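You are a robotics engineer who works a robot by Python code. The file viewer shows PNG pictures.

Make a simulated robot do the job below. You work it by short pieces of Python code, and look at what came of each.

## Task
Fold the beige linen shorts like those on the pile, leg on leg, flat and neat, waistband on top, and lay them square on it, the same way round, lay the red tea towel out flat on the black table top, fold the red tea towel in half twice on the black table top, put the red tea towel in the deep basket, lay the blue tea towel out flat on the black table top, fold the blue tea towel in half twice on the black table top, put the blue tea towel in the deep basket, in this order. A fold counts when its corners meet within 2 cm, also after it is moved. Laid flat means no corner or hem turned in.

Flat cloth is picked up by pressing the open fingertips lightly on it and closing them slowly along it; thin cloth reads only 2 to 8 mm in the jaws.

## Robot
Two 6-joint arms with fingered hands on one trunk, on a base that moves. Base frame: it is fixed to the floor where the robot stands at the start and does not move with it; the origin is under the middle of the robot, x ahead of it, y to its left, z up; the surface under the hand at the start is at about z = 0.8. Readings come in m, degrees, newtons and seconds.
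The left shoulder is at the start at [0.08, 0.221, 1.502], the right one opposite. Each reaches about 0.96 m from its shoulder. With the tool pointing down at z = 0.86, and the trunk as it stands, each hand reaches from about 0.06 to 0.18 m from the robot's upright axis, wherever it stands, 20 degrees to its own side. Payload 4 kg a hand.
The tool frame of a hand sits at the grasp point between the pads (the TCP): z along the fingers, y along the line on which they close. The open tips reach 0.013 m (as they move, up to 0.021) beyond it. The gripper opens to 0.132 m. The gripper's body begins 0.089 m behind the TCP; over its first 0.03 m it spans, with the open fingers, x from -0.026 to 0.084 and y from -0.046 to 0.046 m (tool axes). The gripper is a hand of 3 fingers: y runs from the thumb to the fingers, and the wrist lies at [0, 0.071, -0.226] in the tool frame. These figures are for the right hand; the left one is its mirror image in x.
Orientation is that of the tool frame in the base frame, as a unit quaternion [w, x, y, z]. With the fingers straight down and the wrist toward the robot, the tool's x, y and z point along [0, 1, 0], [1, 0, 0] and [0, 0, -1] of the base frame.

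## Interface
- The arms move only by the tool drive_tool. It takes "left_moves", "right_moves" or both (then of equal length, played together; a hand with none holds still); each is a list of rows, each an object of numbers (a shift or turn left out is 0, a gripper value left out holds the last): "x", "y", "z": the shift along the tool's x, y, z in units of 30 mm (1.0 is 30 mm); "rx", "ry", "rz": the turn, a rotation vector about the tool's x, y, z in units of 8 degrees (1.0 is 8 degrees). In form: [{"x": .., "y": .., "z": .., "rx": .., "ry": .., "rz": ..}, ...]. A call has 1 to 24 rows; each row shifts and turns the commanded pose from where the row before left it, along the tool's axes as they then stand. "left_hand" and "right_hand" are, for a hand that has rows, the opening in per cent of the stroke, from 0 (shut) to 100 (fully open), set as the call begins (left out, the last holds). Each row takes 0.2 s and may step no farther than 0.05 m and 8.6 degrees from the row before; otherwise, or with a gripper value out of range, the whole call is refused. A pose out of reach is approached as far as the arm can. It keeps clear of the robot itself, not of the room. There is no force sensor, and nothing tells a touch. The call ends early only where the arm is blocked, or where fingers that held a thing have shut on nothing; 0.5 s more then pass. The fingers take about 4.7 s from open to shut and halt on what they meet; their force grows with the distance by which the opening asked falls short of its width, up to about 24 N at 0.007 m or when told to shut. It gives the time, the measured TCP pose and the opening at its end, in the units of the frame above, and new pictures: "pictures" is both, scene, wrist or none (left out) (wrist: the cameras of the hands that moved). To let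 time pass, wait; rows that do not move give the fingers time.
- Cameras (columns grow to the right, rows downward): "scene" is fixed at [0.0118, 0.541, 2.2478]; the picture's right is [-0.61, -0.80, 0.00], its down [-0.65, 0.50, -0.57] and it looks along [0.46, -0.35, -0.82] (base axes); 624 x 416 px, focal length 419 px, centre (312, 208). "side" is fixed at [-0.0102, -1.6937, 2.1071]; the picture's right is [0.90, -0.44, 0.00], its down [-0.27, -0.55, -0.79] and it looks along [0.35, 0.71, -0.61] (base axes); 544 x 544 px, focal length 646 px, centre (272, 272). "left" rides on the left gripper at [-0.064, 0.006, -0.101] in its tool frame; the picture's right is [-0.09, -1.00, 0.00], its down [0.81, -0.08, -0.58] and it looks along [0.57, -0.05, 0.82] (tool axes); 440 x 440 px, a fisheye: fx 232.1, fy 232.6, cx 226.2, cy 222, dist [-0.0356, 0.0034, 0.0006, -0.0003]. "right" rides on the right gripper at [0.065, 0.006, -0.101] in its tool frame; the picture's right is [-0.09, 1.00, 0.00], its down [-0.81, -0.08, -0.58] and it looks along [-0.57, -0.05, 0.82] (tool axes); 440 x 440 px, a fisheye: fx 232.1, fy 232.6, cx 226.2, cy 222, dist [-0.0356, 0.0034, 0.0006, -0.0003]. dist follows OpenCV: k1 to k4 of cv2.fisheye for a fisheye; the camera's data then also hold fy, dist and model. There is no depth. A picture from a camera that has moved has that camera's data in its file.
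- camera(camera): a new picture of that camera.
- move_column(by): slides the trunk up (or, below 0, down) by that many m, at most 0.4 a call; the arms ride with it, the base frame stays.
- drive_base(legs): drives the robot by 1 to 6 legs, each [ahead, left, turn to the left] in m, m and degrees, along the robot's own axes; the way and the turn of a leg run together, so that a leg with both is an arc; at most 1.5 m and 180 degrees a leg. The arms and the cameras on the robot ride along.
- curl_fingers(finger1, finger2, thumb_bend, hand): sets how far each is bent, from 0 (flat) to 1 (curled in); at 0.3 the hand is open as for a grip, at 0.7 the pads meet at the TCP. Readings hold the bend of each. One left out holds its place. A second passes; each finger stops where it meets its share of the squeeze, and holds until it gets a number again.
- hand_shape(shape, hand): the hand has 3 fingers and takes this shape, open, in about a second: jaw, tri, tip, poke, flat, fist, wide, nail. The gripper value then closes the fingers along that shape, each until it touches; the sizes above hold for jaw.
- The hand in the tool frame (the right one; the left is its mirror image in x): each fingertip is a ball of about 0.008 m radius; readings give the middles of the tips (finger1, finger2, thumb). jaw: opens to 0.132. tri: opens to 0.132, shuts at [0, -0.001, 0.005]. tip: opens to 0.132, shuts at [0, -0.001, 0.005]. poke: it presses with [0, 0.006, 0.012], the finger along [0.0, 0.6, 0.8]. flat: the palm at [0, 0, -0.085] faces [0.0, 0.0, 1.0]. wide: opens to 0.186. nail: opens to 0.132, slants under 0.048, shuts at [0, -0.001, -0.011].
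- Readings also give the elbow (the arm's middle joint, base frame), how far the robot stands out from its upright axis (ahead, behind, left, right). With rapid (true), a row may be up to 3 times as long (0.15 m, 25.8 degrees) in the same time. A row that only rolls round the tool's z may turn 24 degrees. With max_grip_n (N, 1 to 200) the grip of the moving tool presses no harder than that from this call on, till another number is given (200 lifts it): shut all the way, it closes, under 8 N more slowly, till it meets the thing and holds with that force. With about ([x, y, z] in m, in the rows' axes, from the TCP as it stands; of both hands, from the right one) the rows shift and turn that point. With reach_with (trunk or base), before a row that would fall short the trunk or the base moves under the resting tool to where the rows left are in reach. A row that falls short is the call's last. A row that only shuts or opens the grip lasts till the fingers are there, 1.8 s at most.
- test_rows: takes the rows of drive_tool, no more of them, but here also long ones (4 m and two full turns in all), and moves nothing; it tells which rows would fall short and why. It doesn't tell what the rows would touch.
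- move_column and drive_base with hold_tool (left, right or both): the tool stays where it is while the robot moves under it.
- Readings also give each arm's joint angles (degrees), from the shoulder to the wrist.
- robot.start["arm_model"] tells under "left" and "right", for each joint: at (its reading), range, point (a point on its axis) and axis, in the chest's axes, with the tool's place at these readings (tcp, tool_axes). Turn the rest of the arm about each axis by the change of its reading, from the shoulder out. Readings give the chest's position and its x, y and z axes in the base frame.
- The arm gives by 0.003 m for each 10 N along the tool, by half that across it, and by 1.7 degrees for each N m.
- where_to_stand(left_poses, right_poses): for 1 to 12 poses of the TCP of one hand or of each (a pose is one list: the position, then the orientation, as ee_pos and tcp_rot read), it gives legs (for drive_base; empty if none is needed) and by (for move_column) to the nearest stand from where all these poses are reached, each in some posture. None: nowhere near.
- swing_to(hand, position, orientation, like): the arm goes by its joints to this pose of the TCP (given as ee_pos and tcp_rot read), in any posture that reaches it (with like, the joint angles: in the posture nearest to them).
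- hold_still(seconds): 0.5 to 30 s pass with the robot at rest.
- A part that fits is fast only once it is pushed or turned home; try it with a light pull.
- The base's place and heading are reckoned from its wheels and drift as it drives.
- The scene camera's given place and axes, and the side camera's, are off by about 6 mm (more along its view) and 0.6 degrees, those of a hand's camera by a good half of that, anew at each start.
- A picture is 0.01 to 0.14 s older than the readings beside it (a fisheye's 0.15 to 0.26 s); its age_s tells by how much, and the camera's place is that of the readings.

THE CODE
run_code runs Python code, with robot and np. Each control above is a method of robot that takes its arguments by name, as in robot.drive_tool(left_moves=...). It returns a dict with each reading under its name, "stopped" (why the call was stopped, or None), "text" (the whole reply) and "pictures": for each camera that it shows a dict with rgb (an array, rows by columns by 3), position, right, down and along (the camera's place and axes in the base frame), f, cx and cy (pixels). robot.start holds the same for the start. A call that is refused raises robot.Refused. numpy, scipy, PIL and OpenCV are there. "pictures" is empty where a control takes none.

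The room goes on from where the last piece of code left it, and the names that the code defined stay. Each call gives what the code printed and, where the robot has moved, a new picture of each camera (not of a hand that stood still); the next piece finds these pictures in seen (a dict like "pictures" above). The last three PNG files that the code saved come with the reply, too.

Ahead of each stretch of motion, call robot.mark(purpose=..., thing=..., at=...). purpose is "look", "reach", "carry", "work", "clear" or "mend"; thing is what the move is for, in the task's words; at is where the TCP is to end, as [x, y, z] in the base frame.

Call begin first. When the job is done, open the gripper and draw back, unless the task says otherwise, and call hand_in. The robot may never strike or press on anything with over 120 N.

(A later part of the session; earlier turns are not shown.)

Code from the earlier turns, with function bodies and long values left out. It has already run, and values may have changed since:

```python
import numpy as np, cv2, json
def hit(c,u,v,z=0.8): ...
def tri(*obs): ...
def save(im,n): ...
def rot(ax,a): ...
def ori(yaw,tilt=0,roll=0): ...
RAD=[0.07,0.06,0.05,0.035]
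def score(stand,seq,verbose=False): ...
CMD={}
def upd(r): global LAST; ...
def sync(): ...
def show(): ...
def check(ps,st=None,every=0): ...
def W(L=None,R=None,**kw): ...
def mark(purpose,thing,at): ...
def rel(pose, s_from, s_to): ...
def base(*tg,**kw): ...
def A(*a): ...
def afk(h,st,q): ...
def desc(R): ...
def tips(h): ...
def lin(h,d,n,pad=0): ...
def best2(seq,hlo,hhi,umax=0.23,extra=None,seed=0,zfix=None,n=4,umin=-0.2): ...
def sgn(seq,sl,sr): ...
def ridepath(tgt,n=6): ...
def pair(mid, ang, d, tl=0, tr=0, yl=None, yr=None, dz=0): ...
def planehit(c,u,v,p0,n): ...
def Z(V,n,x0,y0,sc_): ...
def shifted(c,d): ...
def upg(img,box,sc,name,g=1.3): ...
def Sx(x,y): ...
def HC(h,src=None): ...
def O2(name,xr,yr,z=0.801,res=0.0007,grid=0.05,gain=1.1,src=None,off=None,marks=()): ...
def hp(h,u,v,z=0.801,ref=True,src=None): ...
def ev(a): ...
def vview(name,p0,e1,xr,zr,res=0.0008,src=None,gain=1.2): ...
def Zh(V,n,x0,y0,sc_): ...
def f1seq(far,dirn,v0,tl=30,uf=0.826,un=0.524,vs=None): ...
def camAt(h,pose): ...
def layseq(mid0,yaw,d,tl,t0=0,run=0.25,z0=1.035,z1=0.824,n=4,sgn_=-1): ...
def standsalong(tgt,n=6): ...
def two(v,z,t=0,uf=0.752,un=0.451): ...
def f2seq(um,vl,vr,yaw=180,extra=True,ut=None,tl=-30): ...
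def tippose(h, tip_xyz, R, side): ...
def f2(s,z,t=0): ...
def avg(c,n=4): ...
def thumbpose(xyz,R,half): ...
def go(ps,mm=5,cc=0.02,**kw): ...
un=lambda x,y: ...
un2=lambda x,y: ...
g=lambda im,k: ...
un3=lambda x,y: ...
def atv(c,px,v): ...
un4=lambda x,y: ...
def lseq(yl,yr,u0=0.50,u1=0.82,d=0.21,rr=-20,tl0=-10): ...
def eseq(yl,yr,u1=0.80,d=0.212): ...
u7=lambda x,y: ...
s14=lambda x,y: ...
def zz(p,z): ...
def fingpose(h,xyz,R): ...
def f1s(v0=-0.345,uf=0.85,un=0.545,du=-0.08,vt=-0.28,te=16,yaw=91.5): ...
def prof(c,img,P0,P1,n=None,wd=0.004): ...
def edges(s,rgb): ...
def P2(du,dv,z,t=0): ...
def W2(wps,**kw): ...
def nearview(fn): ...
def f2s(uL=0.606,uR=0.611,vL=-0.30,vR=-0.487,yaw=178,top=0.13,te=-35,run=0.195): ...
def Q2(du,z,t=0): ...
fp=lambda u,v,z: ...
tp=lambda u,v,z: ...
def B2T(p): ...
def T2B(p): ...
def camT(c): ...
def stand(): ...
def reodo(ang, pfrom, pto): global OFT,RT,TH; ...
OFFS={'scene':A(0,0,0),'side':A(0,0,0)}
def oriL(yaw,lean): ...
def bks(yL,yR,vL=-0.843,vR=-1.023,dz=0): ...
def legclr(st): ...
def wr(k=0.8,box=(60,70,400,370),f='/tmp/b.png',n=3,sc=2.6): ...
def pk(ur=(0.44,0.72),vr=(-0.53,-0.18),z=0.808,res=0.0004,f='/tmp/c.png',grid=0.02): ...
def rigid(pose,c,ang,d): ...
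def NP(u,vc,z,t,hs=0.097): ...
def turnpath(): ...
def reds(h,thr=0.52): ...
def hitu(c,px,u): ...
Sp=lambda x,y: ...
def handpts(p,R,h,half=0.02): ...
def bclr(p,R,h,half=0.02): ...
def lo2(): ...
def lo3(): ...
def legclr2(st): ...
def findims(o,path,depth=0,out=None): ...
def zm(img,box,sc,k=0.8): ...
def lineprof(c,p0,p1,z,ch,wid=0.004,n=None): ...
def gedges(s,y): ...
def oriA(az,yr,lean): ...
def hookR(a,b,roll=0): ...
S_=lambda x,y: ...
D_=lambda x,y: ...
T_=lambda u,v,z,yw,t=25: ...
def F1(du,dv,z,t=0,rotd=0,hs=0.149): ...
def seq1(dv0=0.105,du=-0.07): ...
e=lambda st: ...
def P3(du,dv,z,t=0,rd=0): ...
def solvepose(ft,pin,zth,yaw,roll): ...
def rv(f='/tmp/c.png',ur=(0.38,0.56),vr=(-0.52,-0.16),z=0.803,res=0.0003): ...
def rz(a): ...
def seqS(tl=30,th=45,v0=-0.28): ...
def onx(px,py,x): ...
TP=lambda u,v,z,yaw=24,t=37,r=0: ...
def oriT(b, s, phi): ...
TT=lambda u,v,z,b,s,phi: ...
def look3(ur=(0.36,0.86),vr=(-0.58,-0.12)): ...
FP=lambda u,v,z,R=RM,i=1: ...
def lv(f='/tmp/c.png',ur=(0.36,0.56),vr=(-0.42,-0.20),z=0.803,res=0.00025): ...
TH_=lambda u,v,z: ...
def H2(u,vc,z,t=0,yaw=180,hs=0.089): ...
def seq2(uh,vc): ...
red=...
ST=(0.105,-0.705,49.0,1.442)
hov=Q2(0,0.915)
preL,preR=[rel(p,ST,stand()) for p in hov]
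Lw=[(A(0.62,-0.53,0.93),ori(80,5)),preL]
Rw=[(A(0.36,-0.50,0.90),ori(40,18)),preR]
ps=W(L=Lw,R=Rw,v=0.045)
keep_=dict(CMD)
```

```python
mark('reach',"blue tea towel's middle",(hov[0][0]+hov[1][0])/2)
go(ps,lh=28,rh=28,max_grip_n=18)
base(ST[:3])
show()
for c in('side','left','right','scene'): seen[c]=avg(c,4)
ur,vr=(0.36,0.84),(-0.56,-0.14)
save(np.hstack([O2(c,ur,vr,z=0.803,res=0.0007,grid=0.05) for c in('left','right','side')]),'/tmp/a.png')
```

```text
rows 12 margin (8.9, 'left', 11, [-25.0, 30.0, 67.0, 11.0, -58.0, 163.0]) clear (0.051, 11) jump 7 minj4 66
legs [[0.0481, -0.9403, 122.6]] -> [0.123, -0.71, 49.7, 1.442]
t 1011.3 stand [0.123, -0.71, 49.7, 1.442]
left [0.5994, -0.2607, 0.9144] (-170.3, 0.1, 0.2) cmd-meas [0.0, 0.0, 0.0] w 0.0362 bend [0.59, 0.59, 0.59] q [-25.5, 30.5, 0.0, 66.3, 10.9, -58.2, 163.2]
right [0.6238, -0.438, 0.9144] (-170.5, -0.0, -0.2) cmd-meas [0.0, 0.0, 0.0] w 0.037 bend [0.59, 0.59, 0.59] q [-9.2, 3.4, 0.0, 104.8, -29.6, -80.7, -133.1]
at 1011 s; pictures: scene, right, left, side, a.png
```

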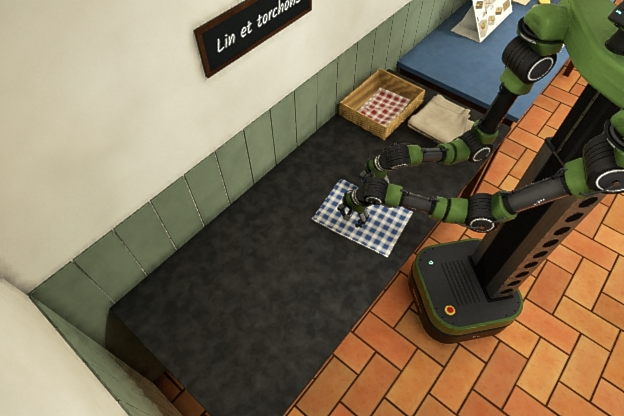

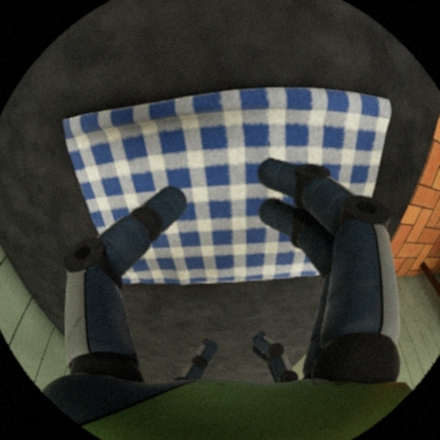

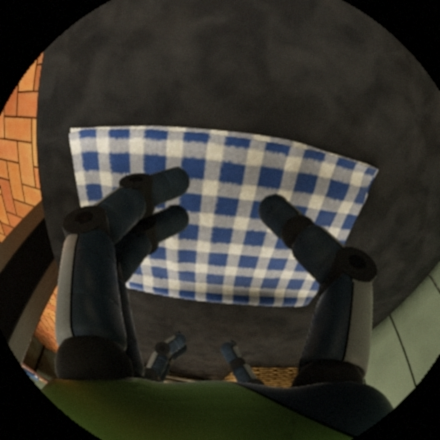

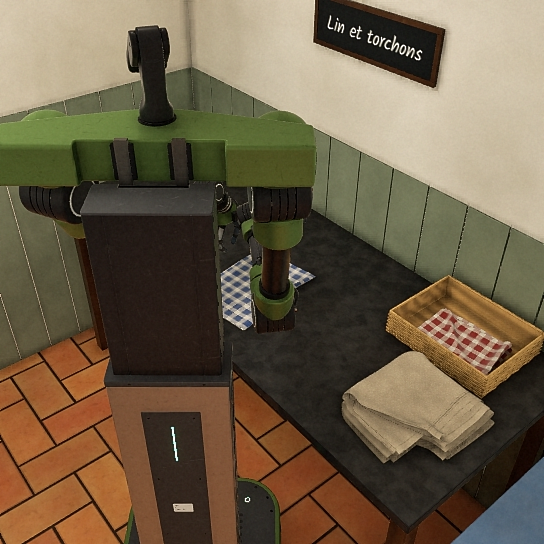

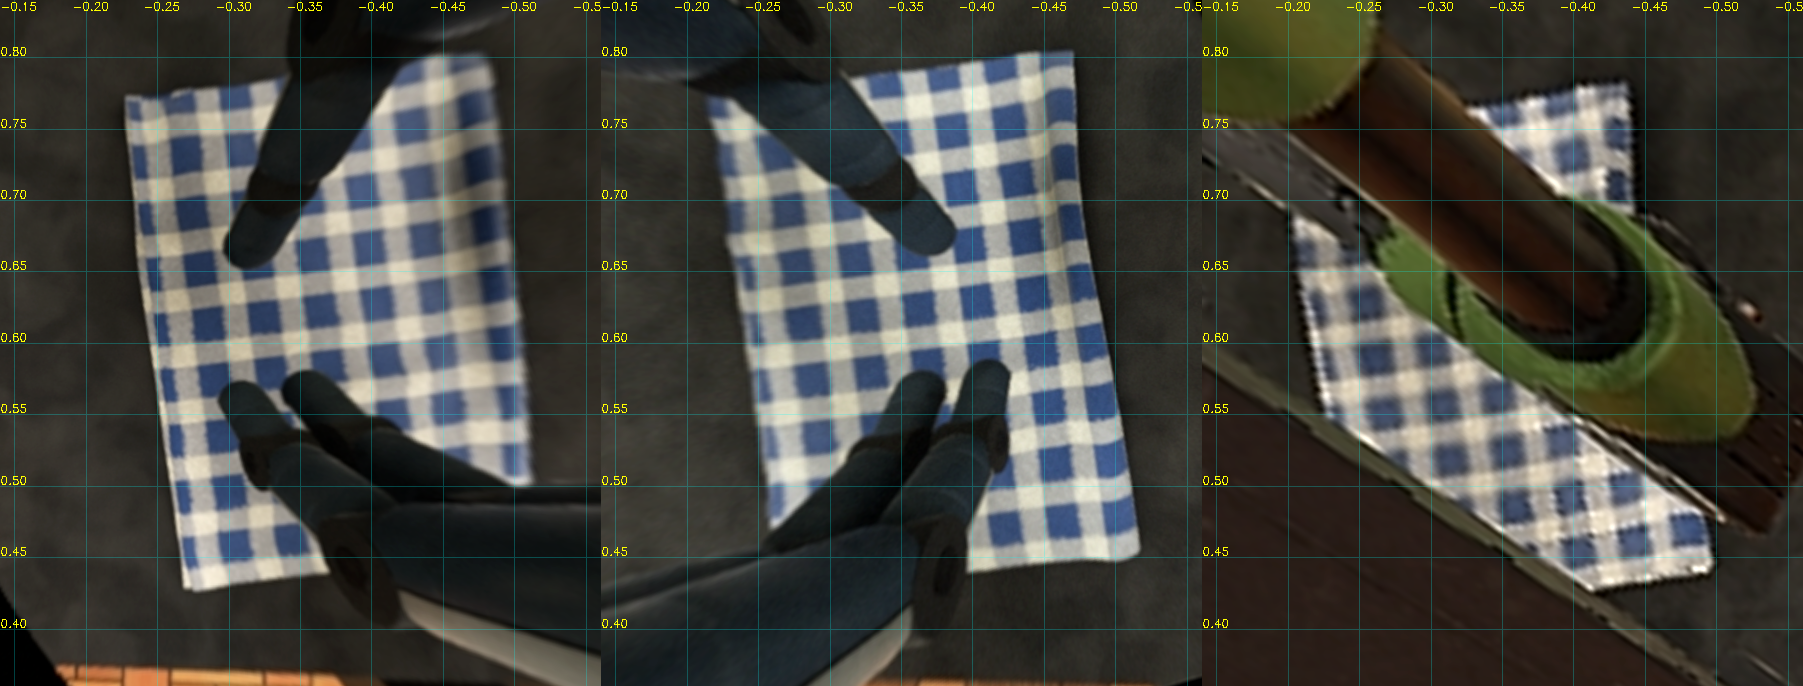

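```python
reodo(2.3,(0.6135,-0.370),(0.591,-0.346)); sync()
print(stand()); show()
for c in('left','right'): seen[c]=avg(c,5)
a=O2('left',(0.38,0.80),(-0.32,-0.17),z=0.8035,res=0.0004,grid=0.02)
b=O2('right',(0.38,0.80),(-0.52,-0.37),z=0.8035,res=0.0004,grid=0.02)
save(np.hstack([a,b]),'/tmp/a.png')
```

```text
(0.11467193641392309, -0.7051160039987566, 52.0, 1.4422)
t 1011.3 stand [0.115, -0.705, 52.0, 1.442]
left [0.5725, -0.2373, 0.9144] (-168.0, 0.1, 0.2) cmd-meas [0.0, 0.0, 0.0] w 0.0362 bend [0.59, 0.59, 0.59] q [-25.5, 30.5, 0.0, 66.3, 10.9, -58.2, 163.2]
right [0.604, -0.4135, 0.9144] (-168.2, -0.0, -0.2) cmd-meas [0.0, 0.0, 0.0] w 0.037 bend [0.59, 0.59, 0.59] q [-9.2, 3.4, 0.0, 104.8, -29.6, -80.7, -133.1]
at 1011 s; pictures: a.png
```

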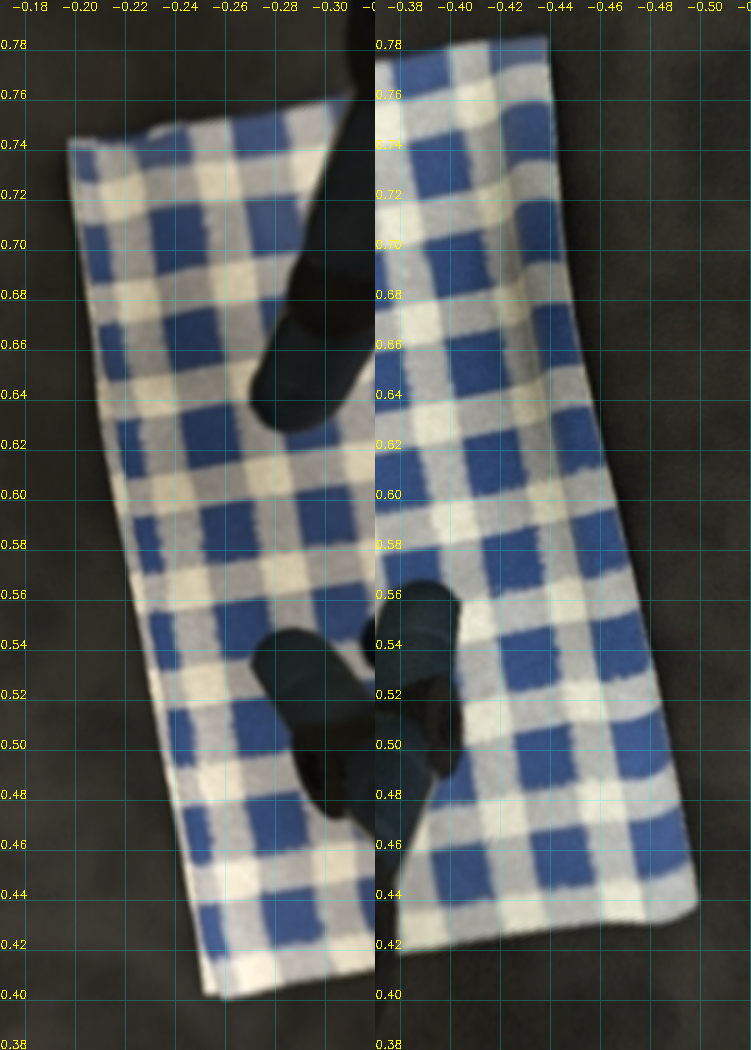

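```python
QL=A(0.5778,-0.261,0); QR=A(0.6075,-0.434,0); YW=189.5
mark('reach',"blue tea towel's middle",(QL+QR)/2+A(0,0,0.814))
ps=W2([Q2(0,0.86),Q2(0,0.826),Q2(0,0.8138)],v=0.02)
go(ps)
show(); print(tips('left'),tips('right'))
for c in('left','right'): seen[c]=avg(c,4)
a=O2('left',(0.50,0.68),(-0.34,-0.19),z=0.8035,res=0.00025,grid=0.02,marks=[tuple(p[:2]) for p in tips('left')])
b=O2('right',(0.50,0.68),(-0.51,-0.36),z=0.8035,res=0.00025,grid=0.02,marks=[tuple(p[:2]) for p in tips('right')])
save(np.hstack([a,b]),'/tmp/a.png')
```

```text
rows 7 margin (9.0, 'left', 0, [-26.0, 31.0, 64.0, 11.0, -56.0, 163.0]) clear (0.05, 3) jump 5 minj4 43
t 1013.2 stand [0.115, -0.705, 52.0, 1.442]
left [0.5783, -0.2611, 0.8155] (-170.5, 0.1, -0.1) cmd-meas [-0.5, 0.1, -1.7] w 0.0366 bend [0.59, 0.59, 0.59] q [-27.6, 32.9, 0.0, 45.5, 14.6, -40.1, 157.4]
right [0.6078, -0.4343, 0.8153] (-170.3, 0.3, -0.0) cmd-meas [-0.3, 0.3, -1.5] w 0.0368 bend [0.59, 0.59, 0.59] q [-7.4, 0.5, 0.0, 91.5, -31.8, -67.1, -124.4]
[[ 0.5508323  -0.25319906  0.81005134]
 [ 0.55409839 -0.27749445  0.81061388]
 [ 0.60592753 -0.25642823  0.81106526]] [[ 0.58395356 -0.45105059  0.81033957]
 [ 0.57989476 -0.42668595  0.81005542]
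 [ 0.63517177 -0.42952751  0.8118439 ]]
at 1013 s; pictures: scene, right, left, side, a.png
```

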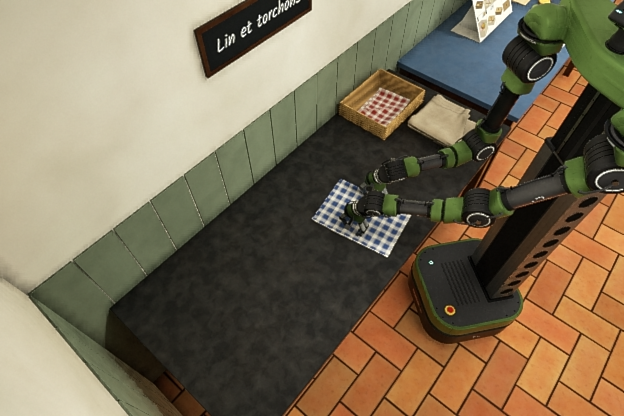

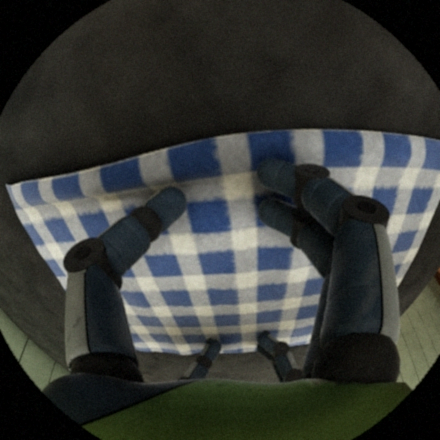

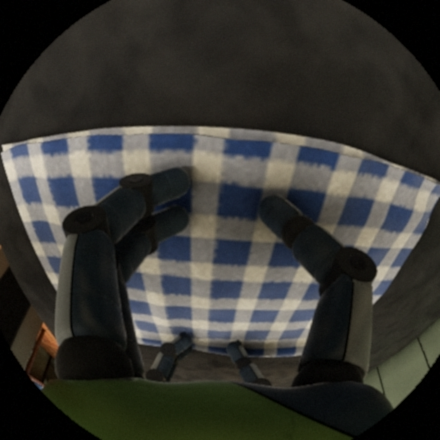

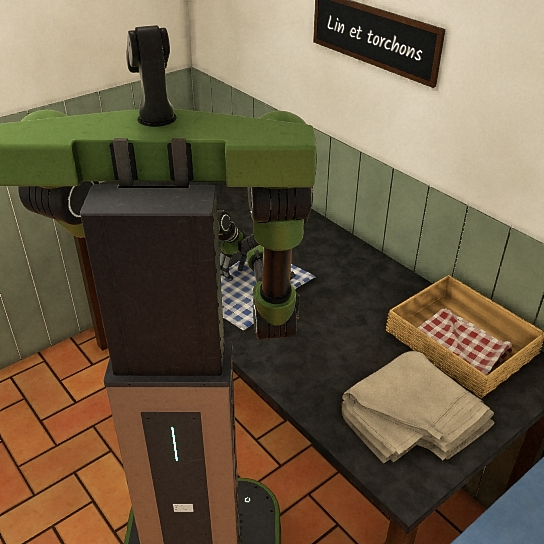

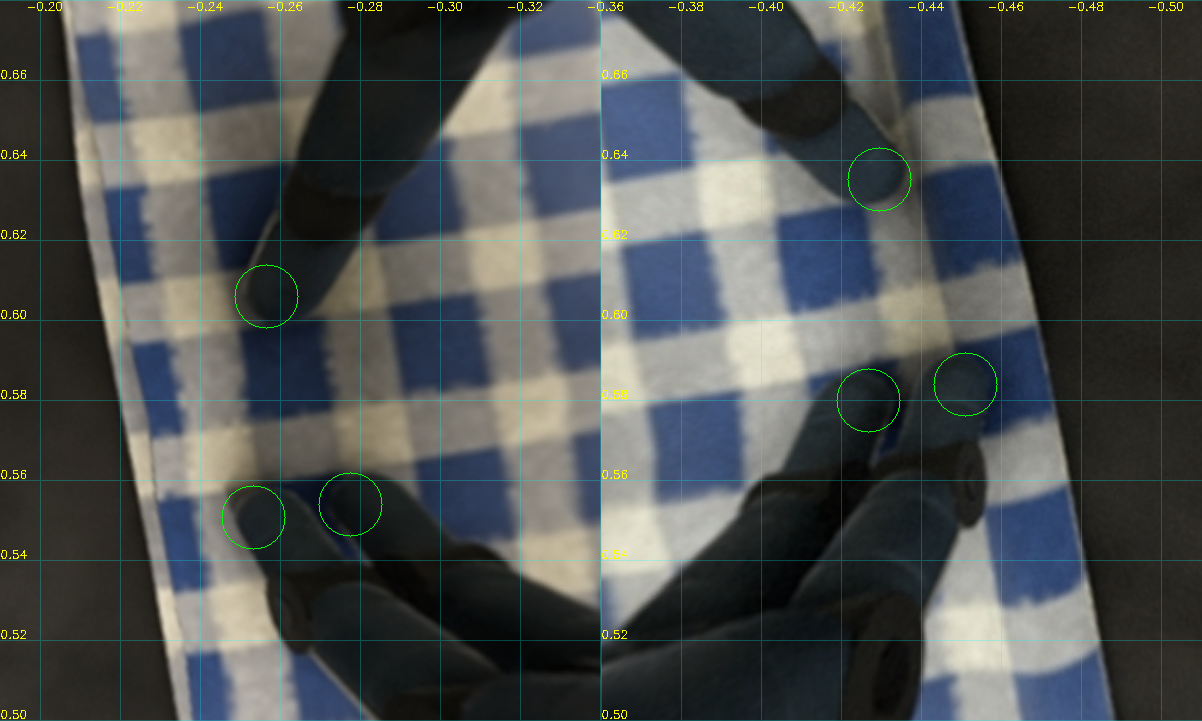

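```python
mark('work',"blue tea towel's second fold",(QL+QR)/2+A(0,0,0.814))
l,r_=Q2(0,0.8136,0.9)
ps=dict(left=[l]*9,right=[r_]*9)
go(ps,lh=0,rh=0,max_grip_n=18)
show()
wr(box=(110,110,350,300),sc=3.6)
for c in('left','right'): seen[c]=avg(c,4)
a=O2('left',(0.38,0.80),(-0.32,-0.17),z=0.8035,res=0.0004,grid=0.02)
b=O2('right',(0.38,0.80),(-0.52,-0.37),z=0.8035,res=0.0004,grid=0.02)
save(np.hstack([a,b]),'/tmp/a.png')
```

```text
rows 9 margin (14.7, 'left', 0, [-28.0, 35.0, 42.0, 14.0, -39.0, 157.0]) clear (0.051, 8) jump 0 minj4 42
t 1015.7 stand [0.115, -0.705, 52.0, 1.442]
left [0.579, -0.2605, 0.8157] (-170.4, 0.7, -0.0) cmd-meas [-1.2, -0.5, -2.1] w 0.0 bend [0.7, 0.7, 0.7] q [-27.7, 33.9, 0.0, 43.9, 14.2, -40.3, 157.7]
right [0.6084, -0.4335, 0.816] (-170.7, 0.7, 0.1) cmd-meas [-0.9, -0.5, -2.4] w 0.0 bend [0.71, 0.7, 0.69] q [-7.3, 1.0, 0.0, 91.2, -31.7, -67.8, -124.4]
at 1016 s; pictures: scene, right, left, side, b.png, a.png
```

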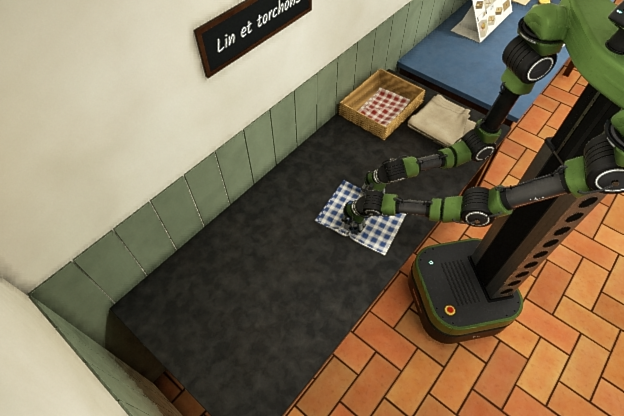

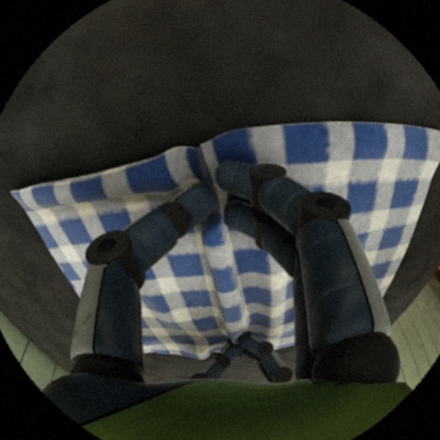

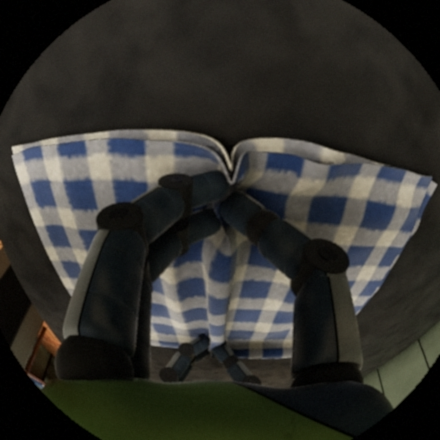

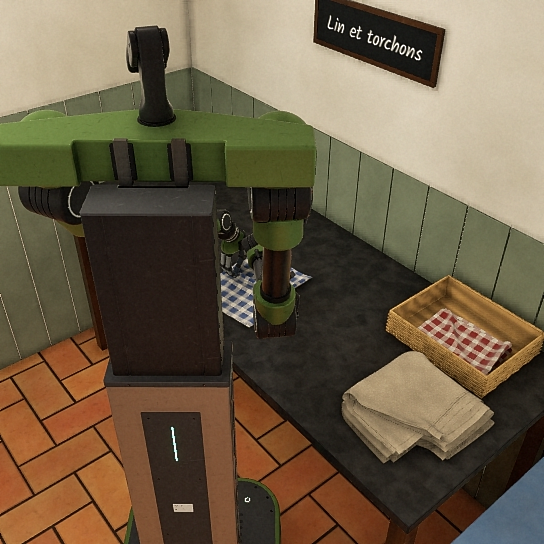

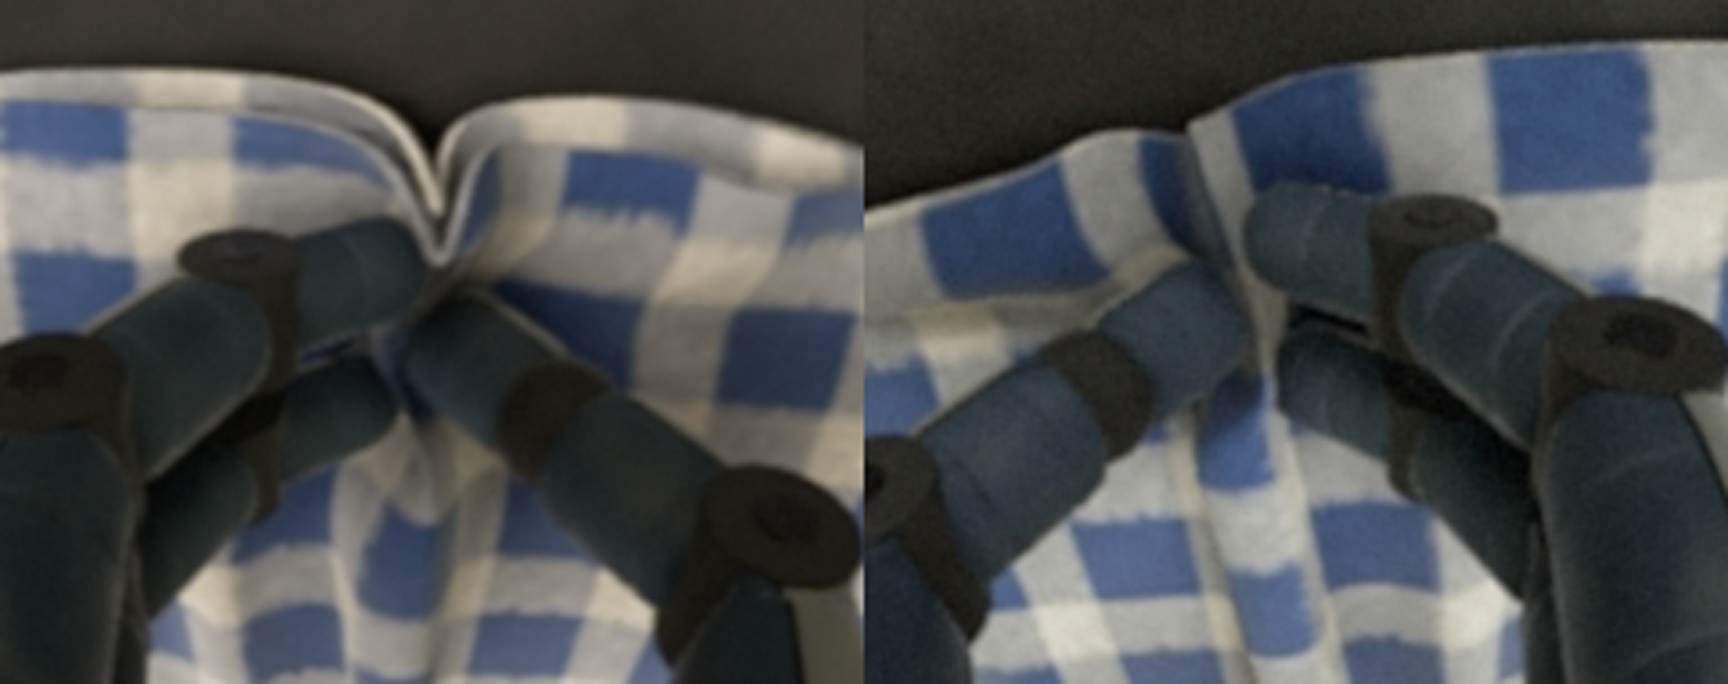

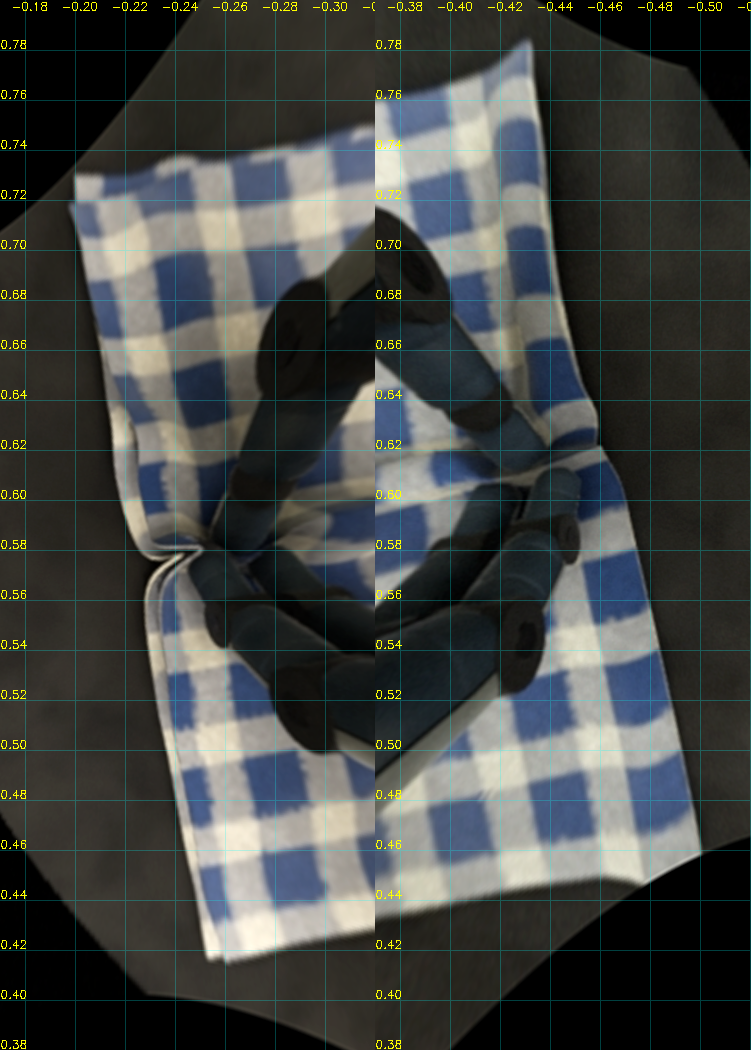

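```python
hs=np.linalg.norm(QL-QR)/2; c0=(QL+QR)/2; print(hs,c0)
UH,VC=0.665,-0.385
wp=[Q2(0,0.835,0.5),H2(c0[0]+0.015,c0[1]-0.008,0.895,0,187.5,hs),H2(UH-0.012,VC+0.006,0.965,0,181.5,hs),H2(UH,VC,0.986,0,180,hs)]
ps=W2(wp,v=0.018)
mark('work',"blue tea towel's second fold",A(UH,VC,0.986))
go(ps)
upd(robot.hold_still(seconds=0.8))
show()
wr(box=(60,60,400,380),sc=2.5)
seen['scene']=avg('scene',6); seen['side']=avg('side',6)
save(np.hstack([zm(seen['scene']['rgb'],(300,130,420,250),7,0.8),zm(seen['side']['rgb'],(210,200,330,320),7,0.8)]),'/tmp/a.png')
```

```text
0.0877654402370318 [ 0.59265 -0.3475   0.     ]
rows 13 margin (11.7, 'left', 4, [-29.0, 33.0, 58.0, 12.0, -52.0, 160.0]) clear (0.046, 11) jump 5 minj4 45
t 1020.4 stand [0.115, -0.705, 52.0, 1.442]
left [0.6658, -0.2979, 0.9854] (-179.9, 0.0, 0.2) cmd-meas [-0.8, 0.7, 0.6] w 0.0 bend [0.71, 0.7, 0.7] q [-32.9, 44.3, 0.0, 54.2, 13.9, -60.7, 158.5]
right [0.6659, -0.4732, 0.9855] (-179.9, -0.1, 0.4) cmd-meas [-0.9, 0.5, 0.5] w 0.0 bend [0.71, 0.71, 0.69] q [1.4, 6.4, 0.0, 113.7, -30.0, -91.8, -138.4]
at 1021 s; pictures: scene, right, left, side, b.png, a.png
```

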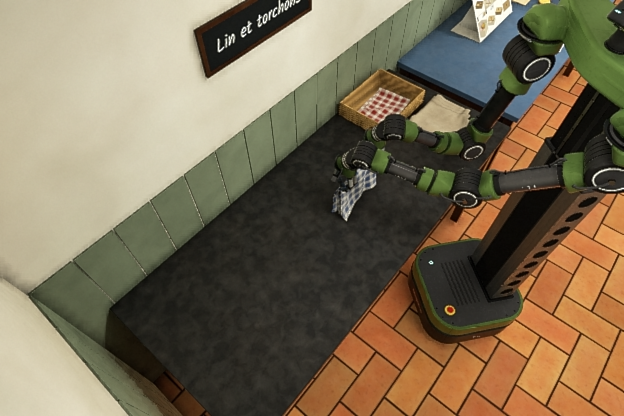

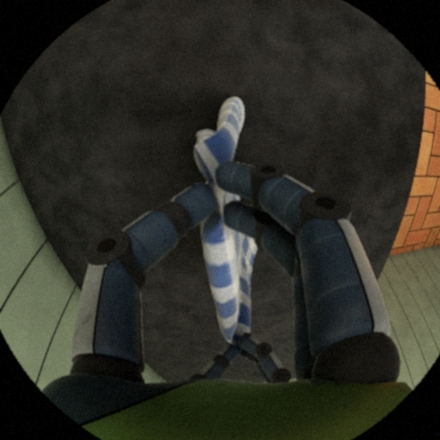

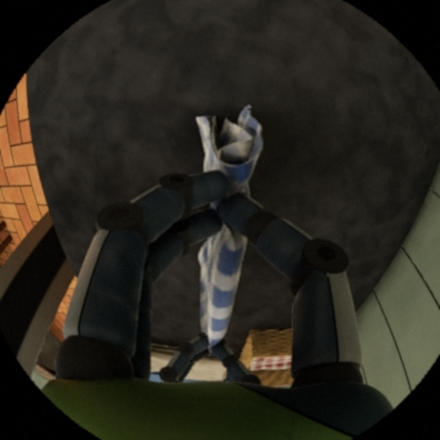

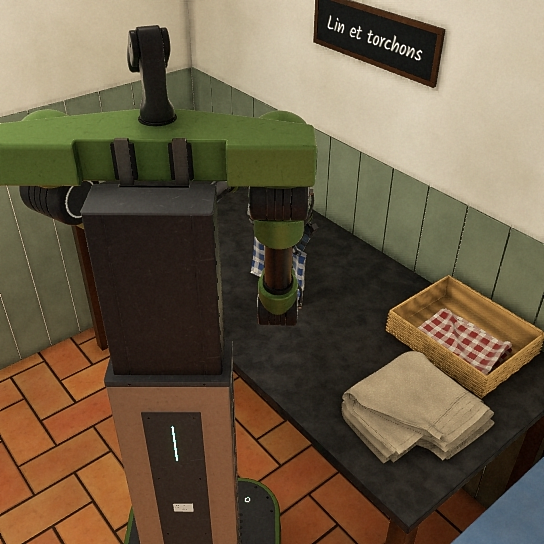

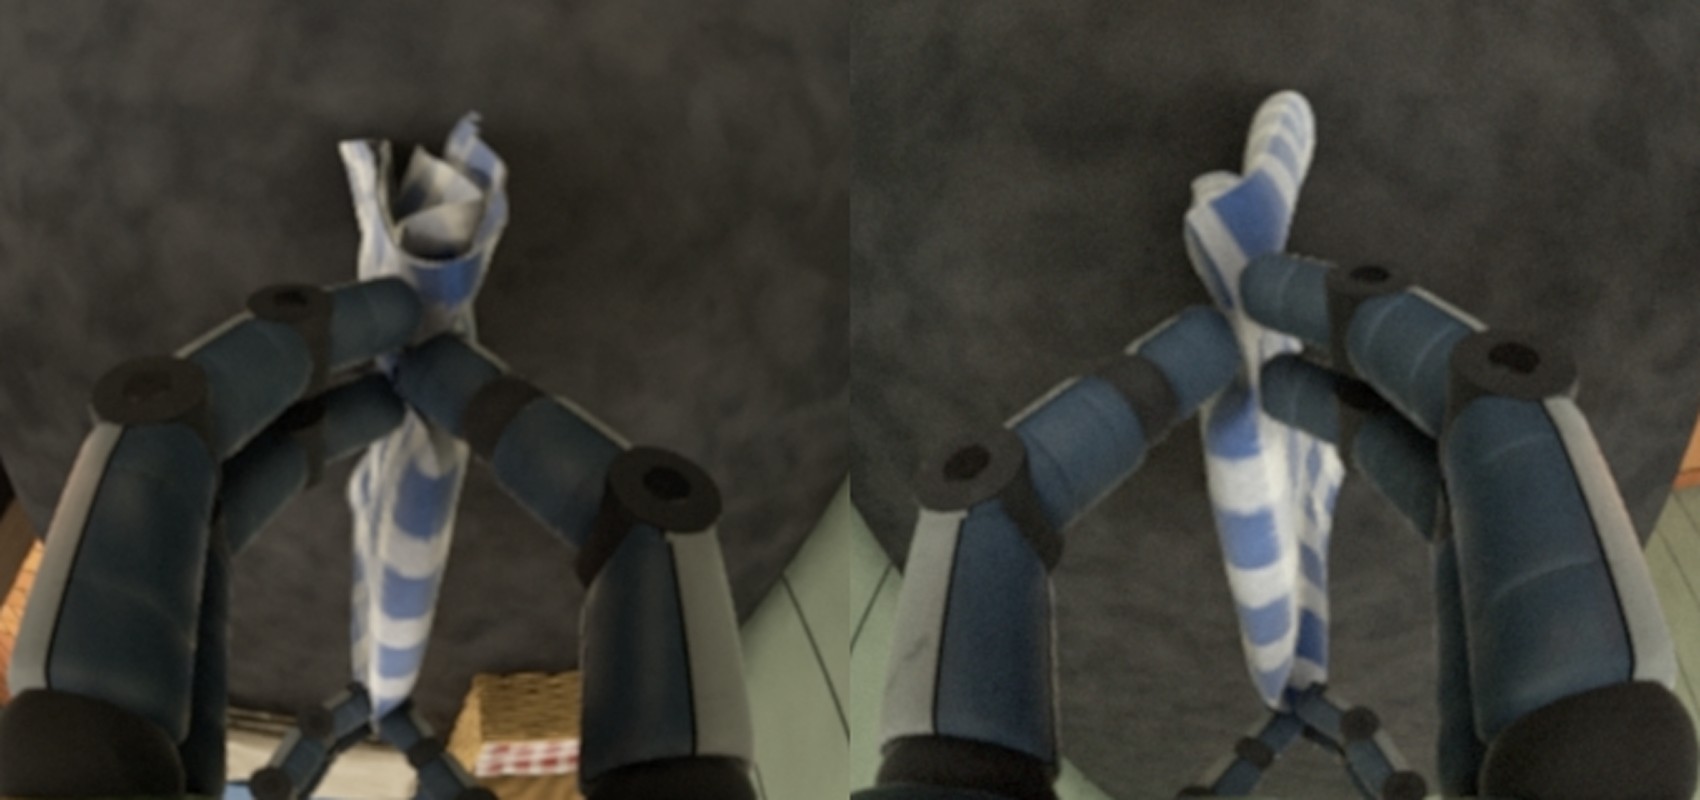

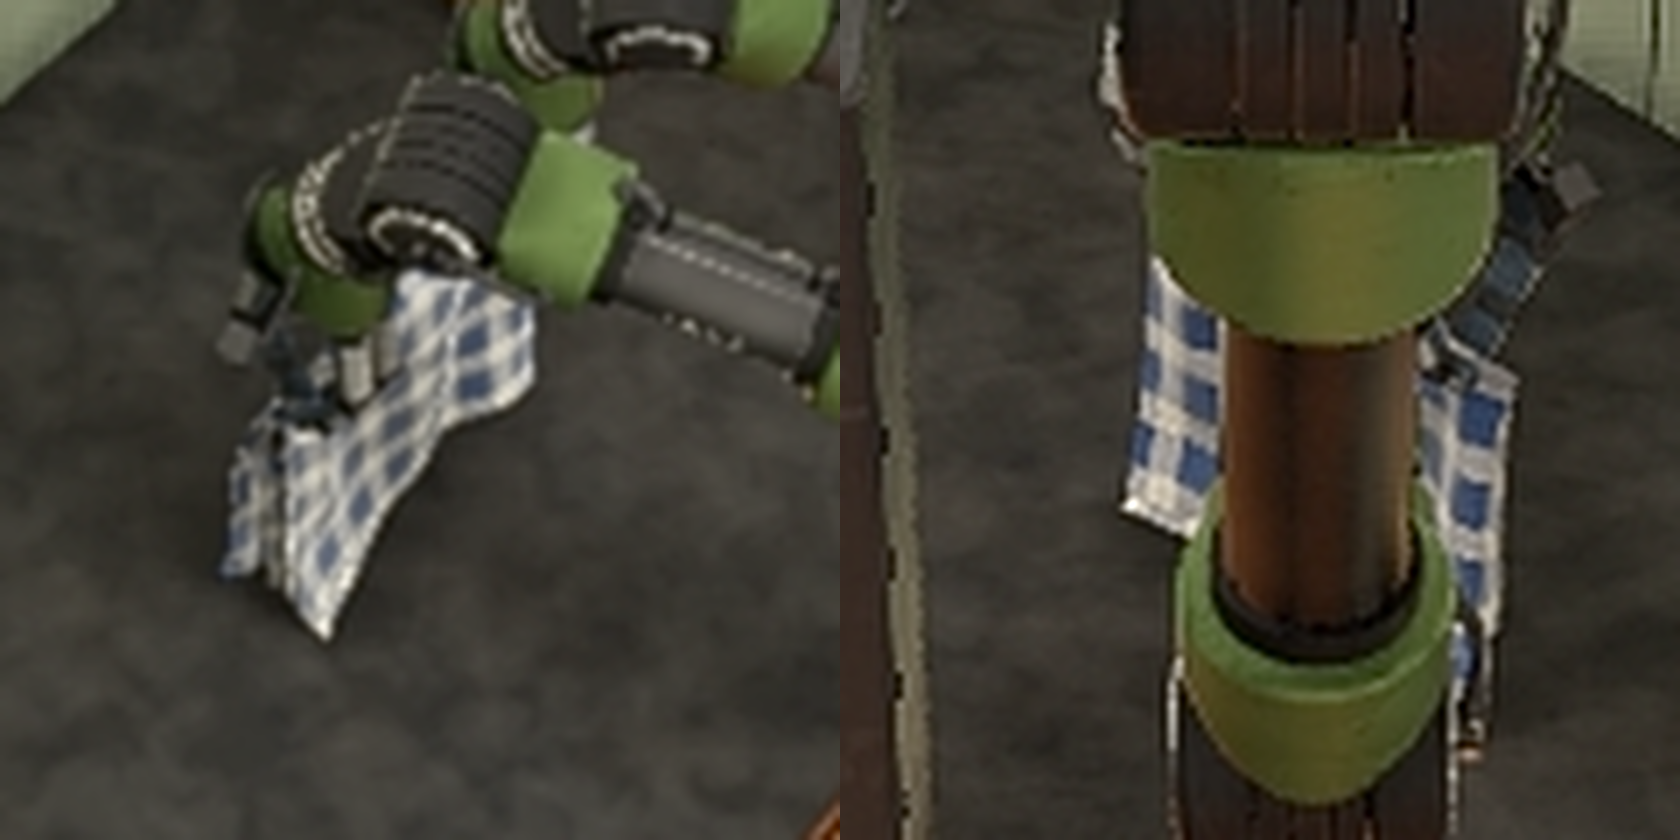

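```python
seen['left']=avg('left',8); seen['scene']=avg('scene',12); seen['right']=avg('right',6)
save(np.hstack([zm(seen['left']['rgb'],(180,90,280,200),9,0.7),zm(seen['scene']['rgb'],(322,175,372,230),18,0.7)]),'/tmp/a.png')
save(zm(seen['right']['rgb'],(180,80,280,200),8,0.7),'/tmp/b.png')
```

```text
at 1021 s; pictures: a.png, b.png
```

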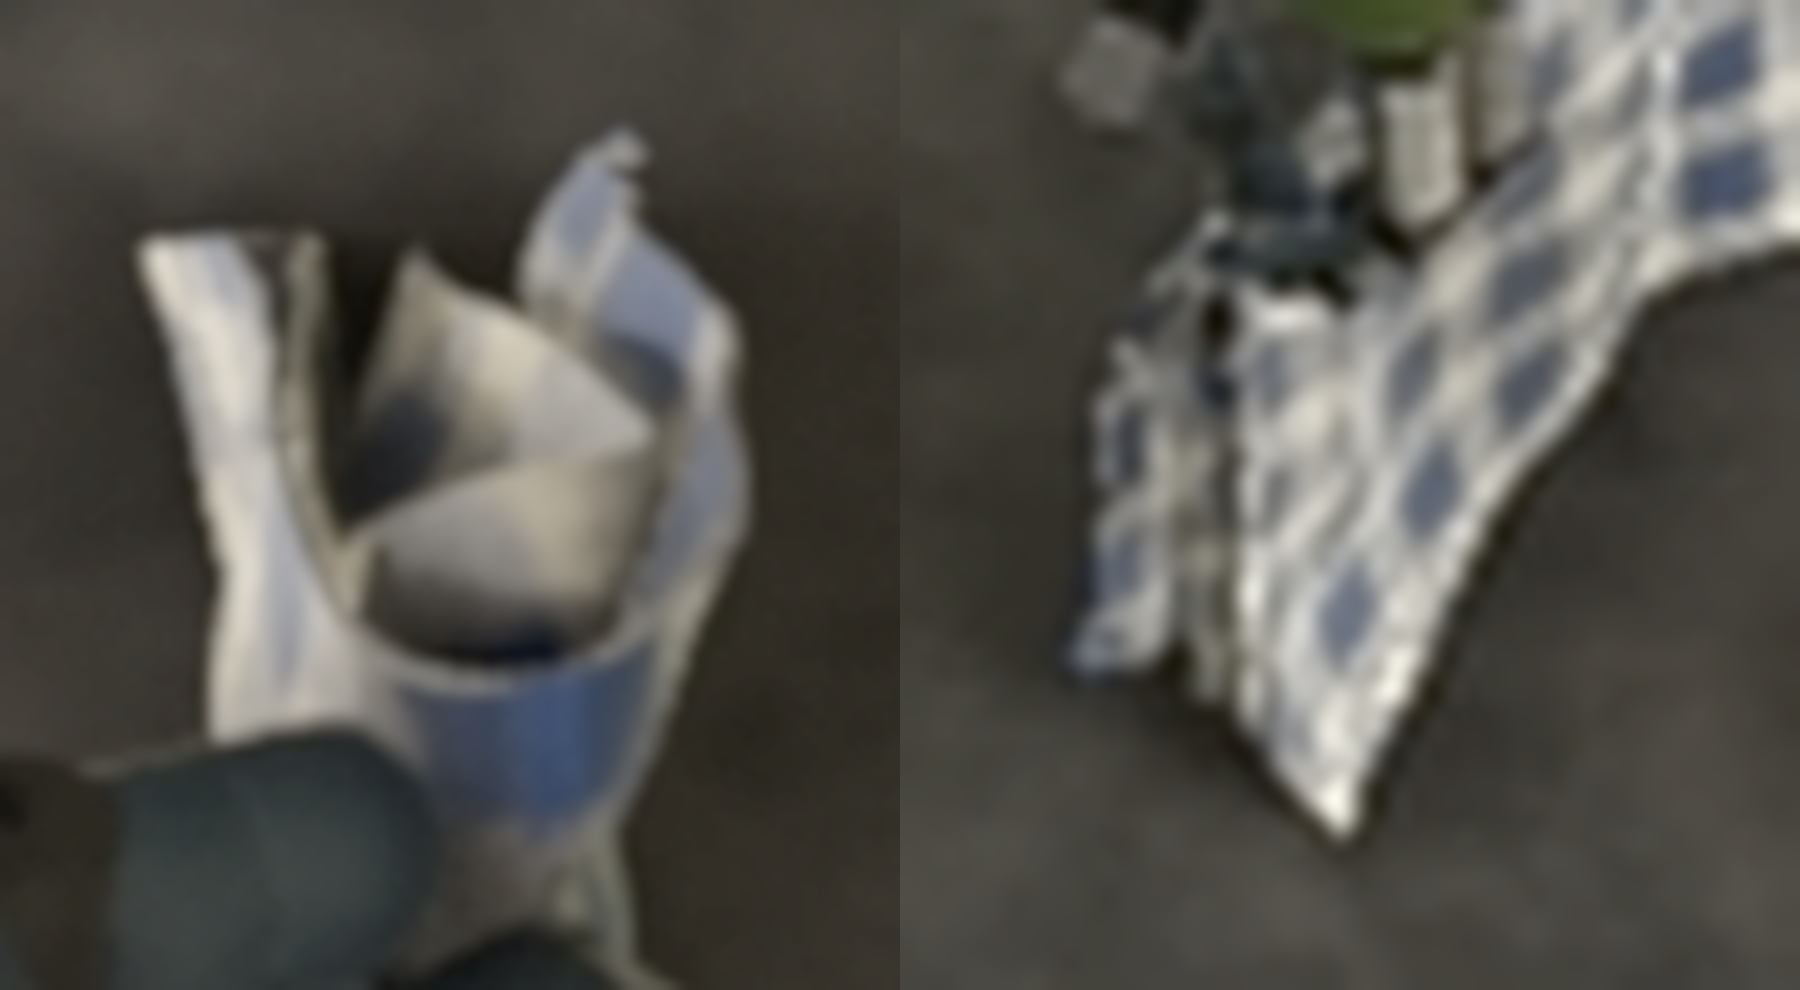

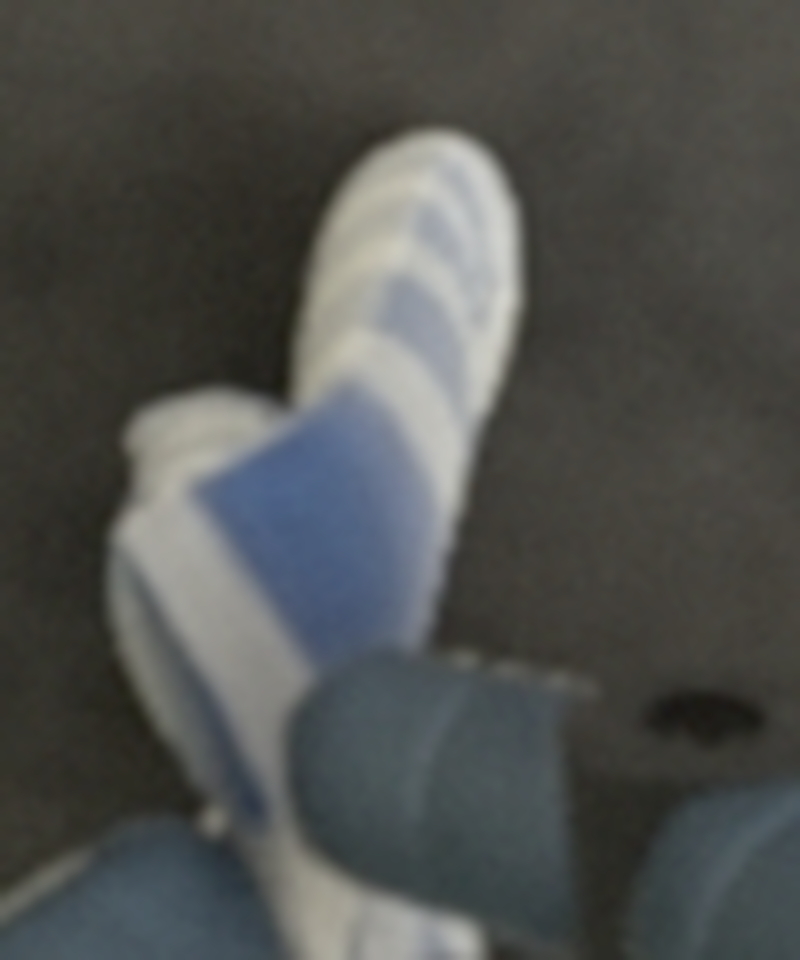

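```python
cl=HC('left'); cs=shifted(camT(seen['scene']),OFFS['scene'])
for nm,a,b in(('near-top',(195.6,117.2),(346.4,221.4)),('far-top',(249.5,104.5),(331.7,212.5)),('far-bot',(226,117),(339.5,213.9)),('near-bot',(215,116.5),(341,215))):
    print(nm,tri((cl,*a),(cs,*b)),[np.round(hit(cl,*a,z),3).tolist() for z in(0.80,0.82)])
print(cl['position'])
```

```text
near-top (array([ 0.62793787, -0.28457211,  0.80279813]), [0.0009, 0.0009]) [[0.628, -0.284, 0.8], [0.631, -0.281, 0.82]]
far-top (array([ 0.6865721 , -0.25853888,  0.84227207]), [0.001, 0.001]) [[0.692, -0.262, 0.8], [0.69, -0.26, 0.82]]
far-bot (array([ 0.66292997, -0.27787899,  0.83212997]), [0.0027, 0.0027]) [[0.665, -0.281, 0.8], [0.665, -0.278, 0.82]]
near-bot (array([ 0.65239911, -0.27665851,  0.8356757 ]), [0.001, 0.001]) [[0.652, -0.282, 0.8], [0.653, -0.279, 0.82]]
[ 0.66145301 -0.23382317  1.08649314]
at 1021 s; pictures: none, as the robot has not moved
```

```python
go(W2([H2(UH-0.022,VC,0.979,-2,180,hs),H2(UH-0.048,VC,0.966,-4,180,hs)],v=0.012))
upd(robot.hold_still(seconds=0.5))
show()
def look2(boxL=(170,70,330,230),boxR=(120,70,280,230),bs=(315,165,385,235)):
    seen['left']=avg('left',6); seen['scene']=avg('scene',8); seen['right']=avg('right',6)
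    save(np.hstack([zm(seen['left']['rgb'],boxL,5.6,0.7),zm(seen['right']['rgb'],boxR,5.6,0.7)]),'/tmp/b.png')
    save(zm(seen['scene']['rgb'],bs,12,0.7),'/tmp/a.png')
look2()
```

```text
rows 6 margin (14.0, 'left', 0, [-33.0, 43.0, 55.0, 14.0, -60.0, 158.0]) clear (0.044, 4) jump 5 minj4 55
t 1023.8 stand [0.115, -0.705, 52.0, 1.442]
left [0.6172, -0.298, 0.9657] (-179.8, -3.6, 0.1) cmd-meas [-0.2, 0.8, 0.3] w 0.0 bend [0.71, 0.7, 0.7] q [-30.9, 32.3, 0.0, 71.1, 16.0, -62.5, 157.1]
right [0.6179, -0.4728, 0.9661] (-179.9, -3.9, 0.1) cmd-meas [-0.9, -0.0, -0.1] w 0.0 bend [0.71, 0.71, 0.69] q [-6.3, -0.4, 0.0, 117.3, -36.1, -89.8, -130.8]
at 1024 s; pictures: scene, right, left, side, b.png, a.png
```

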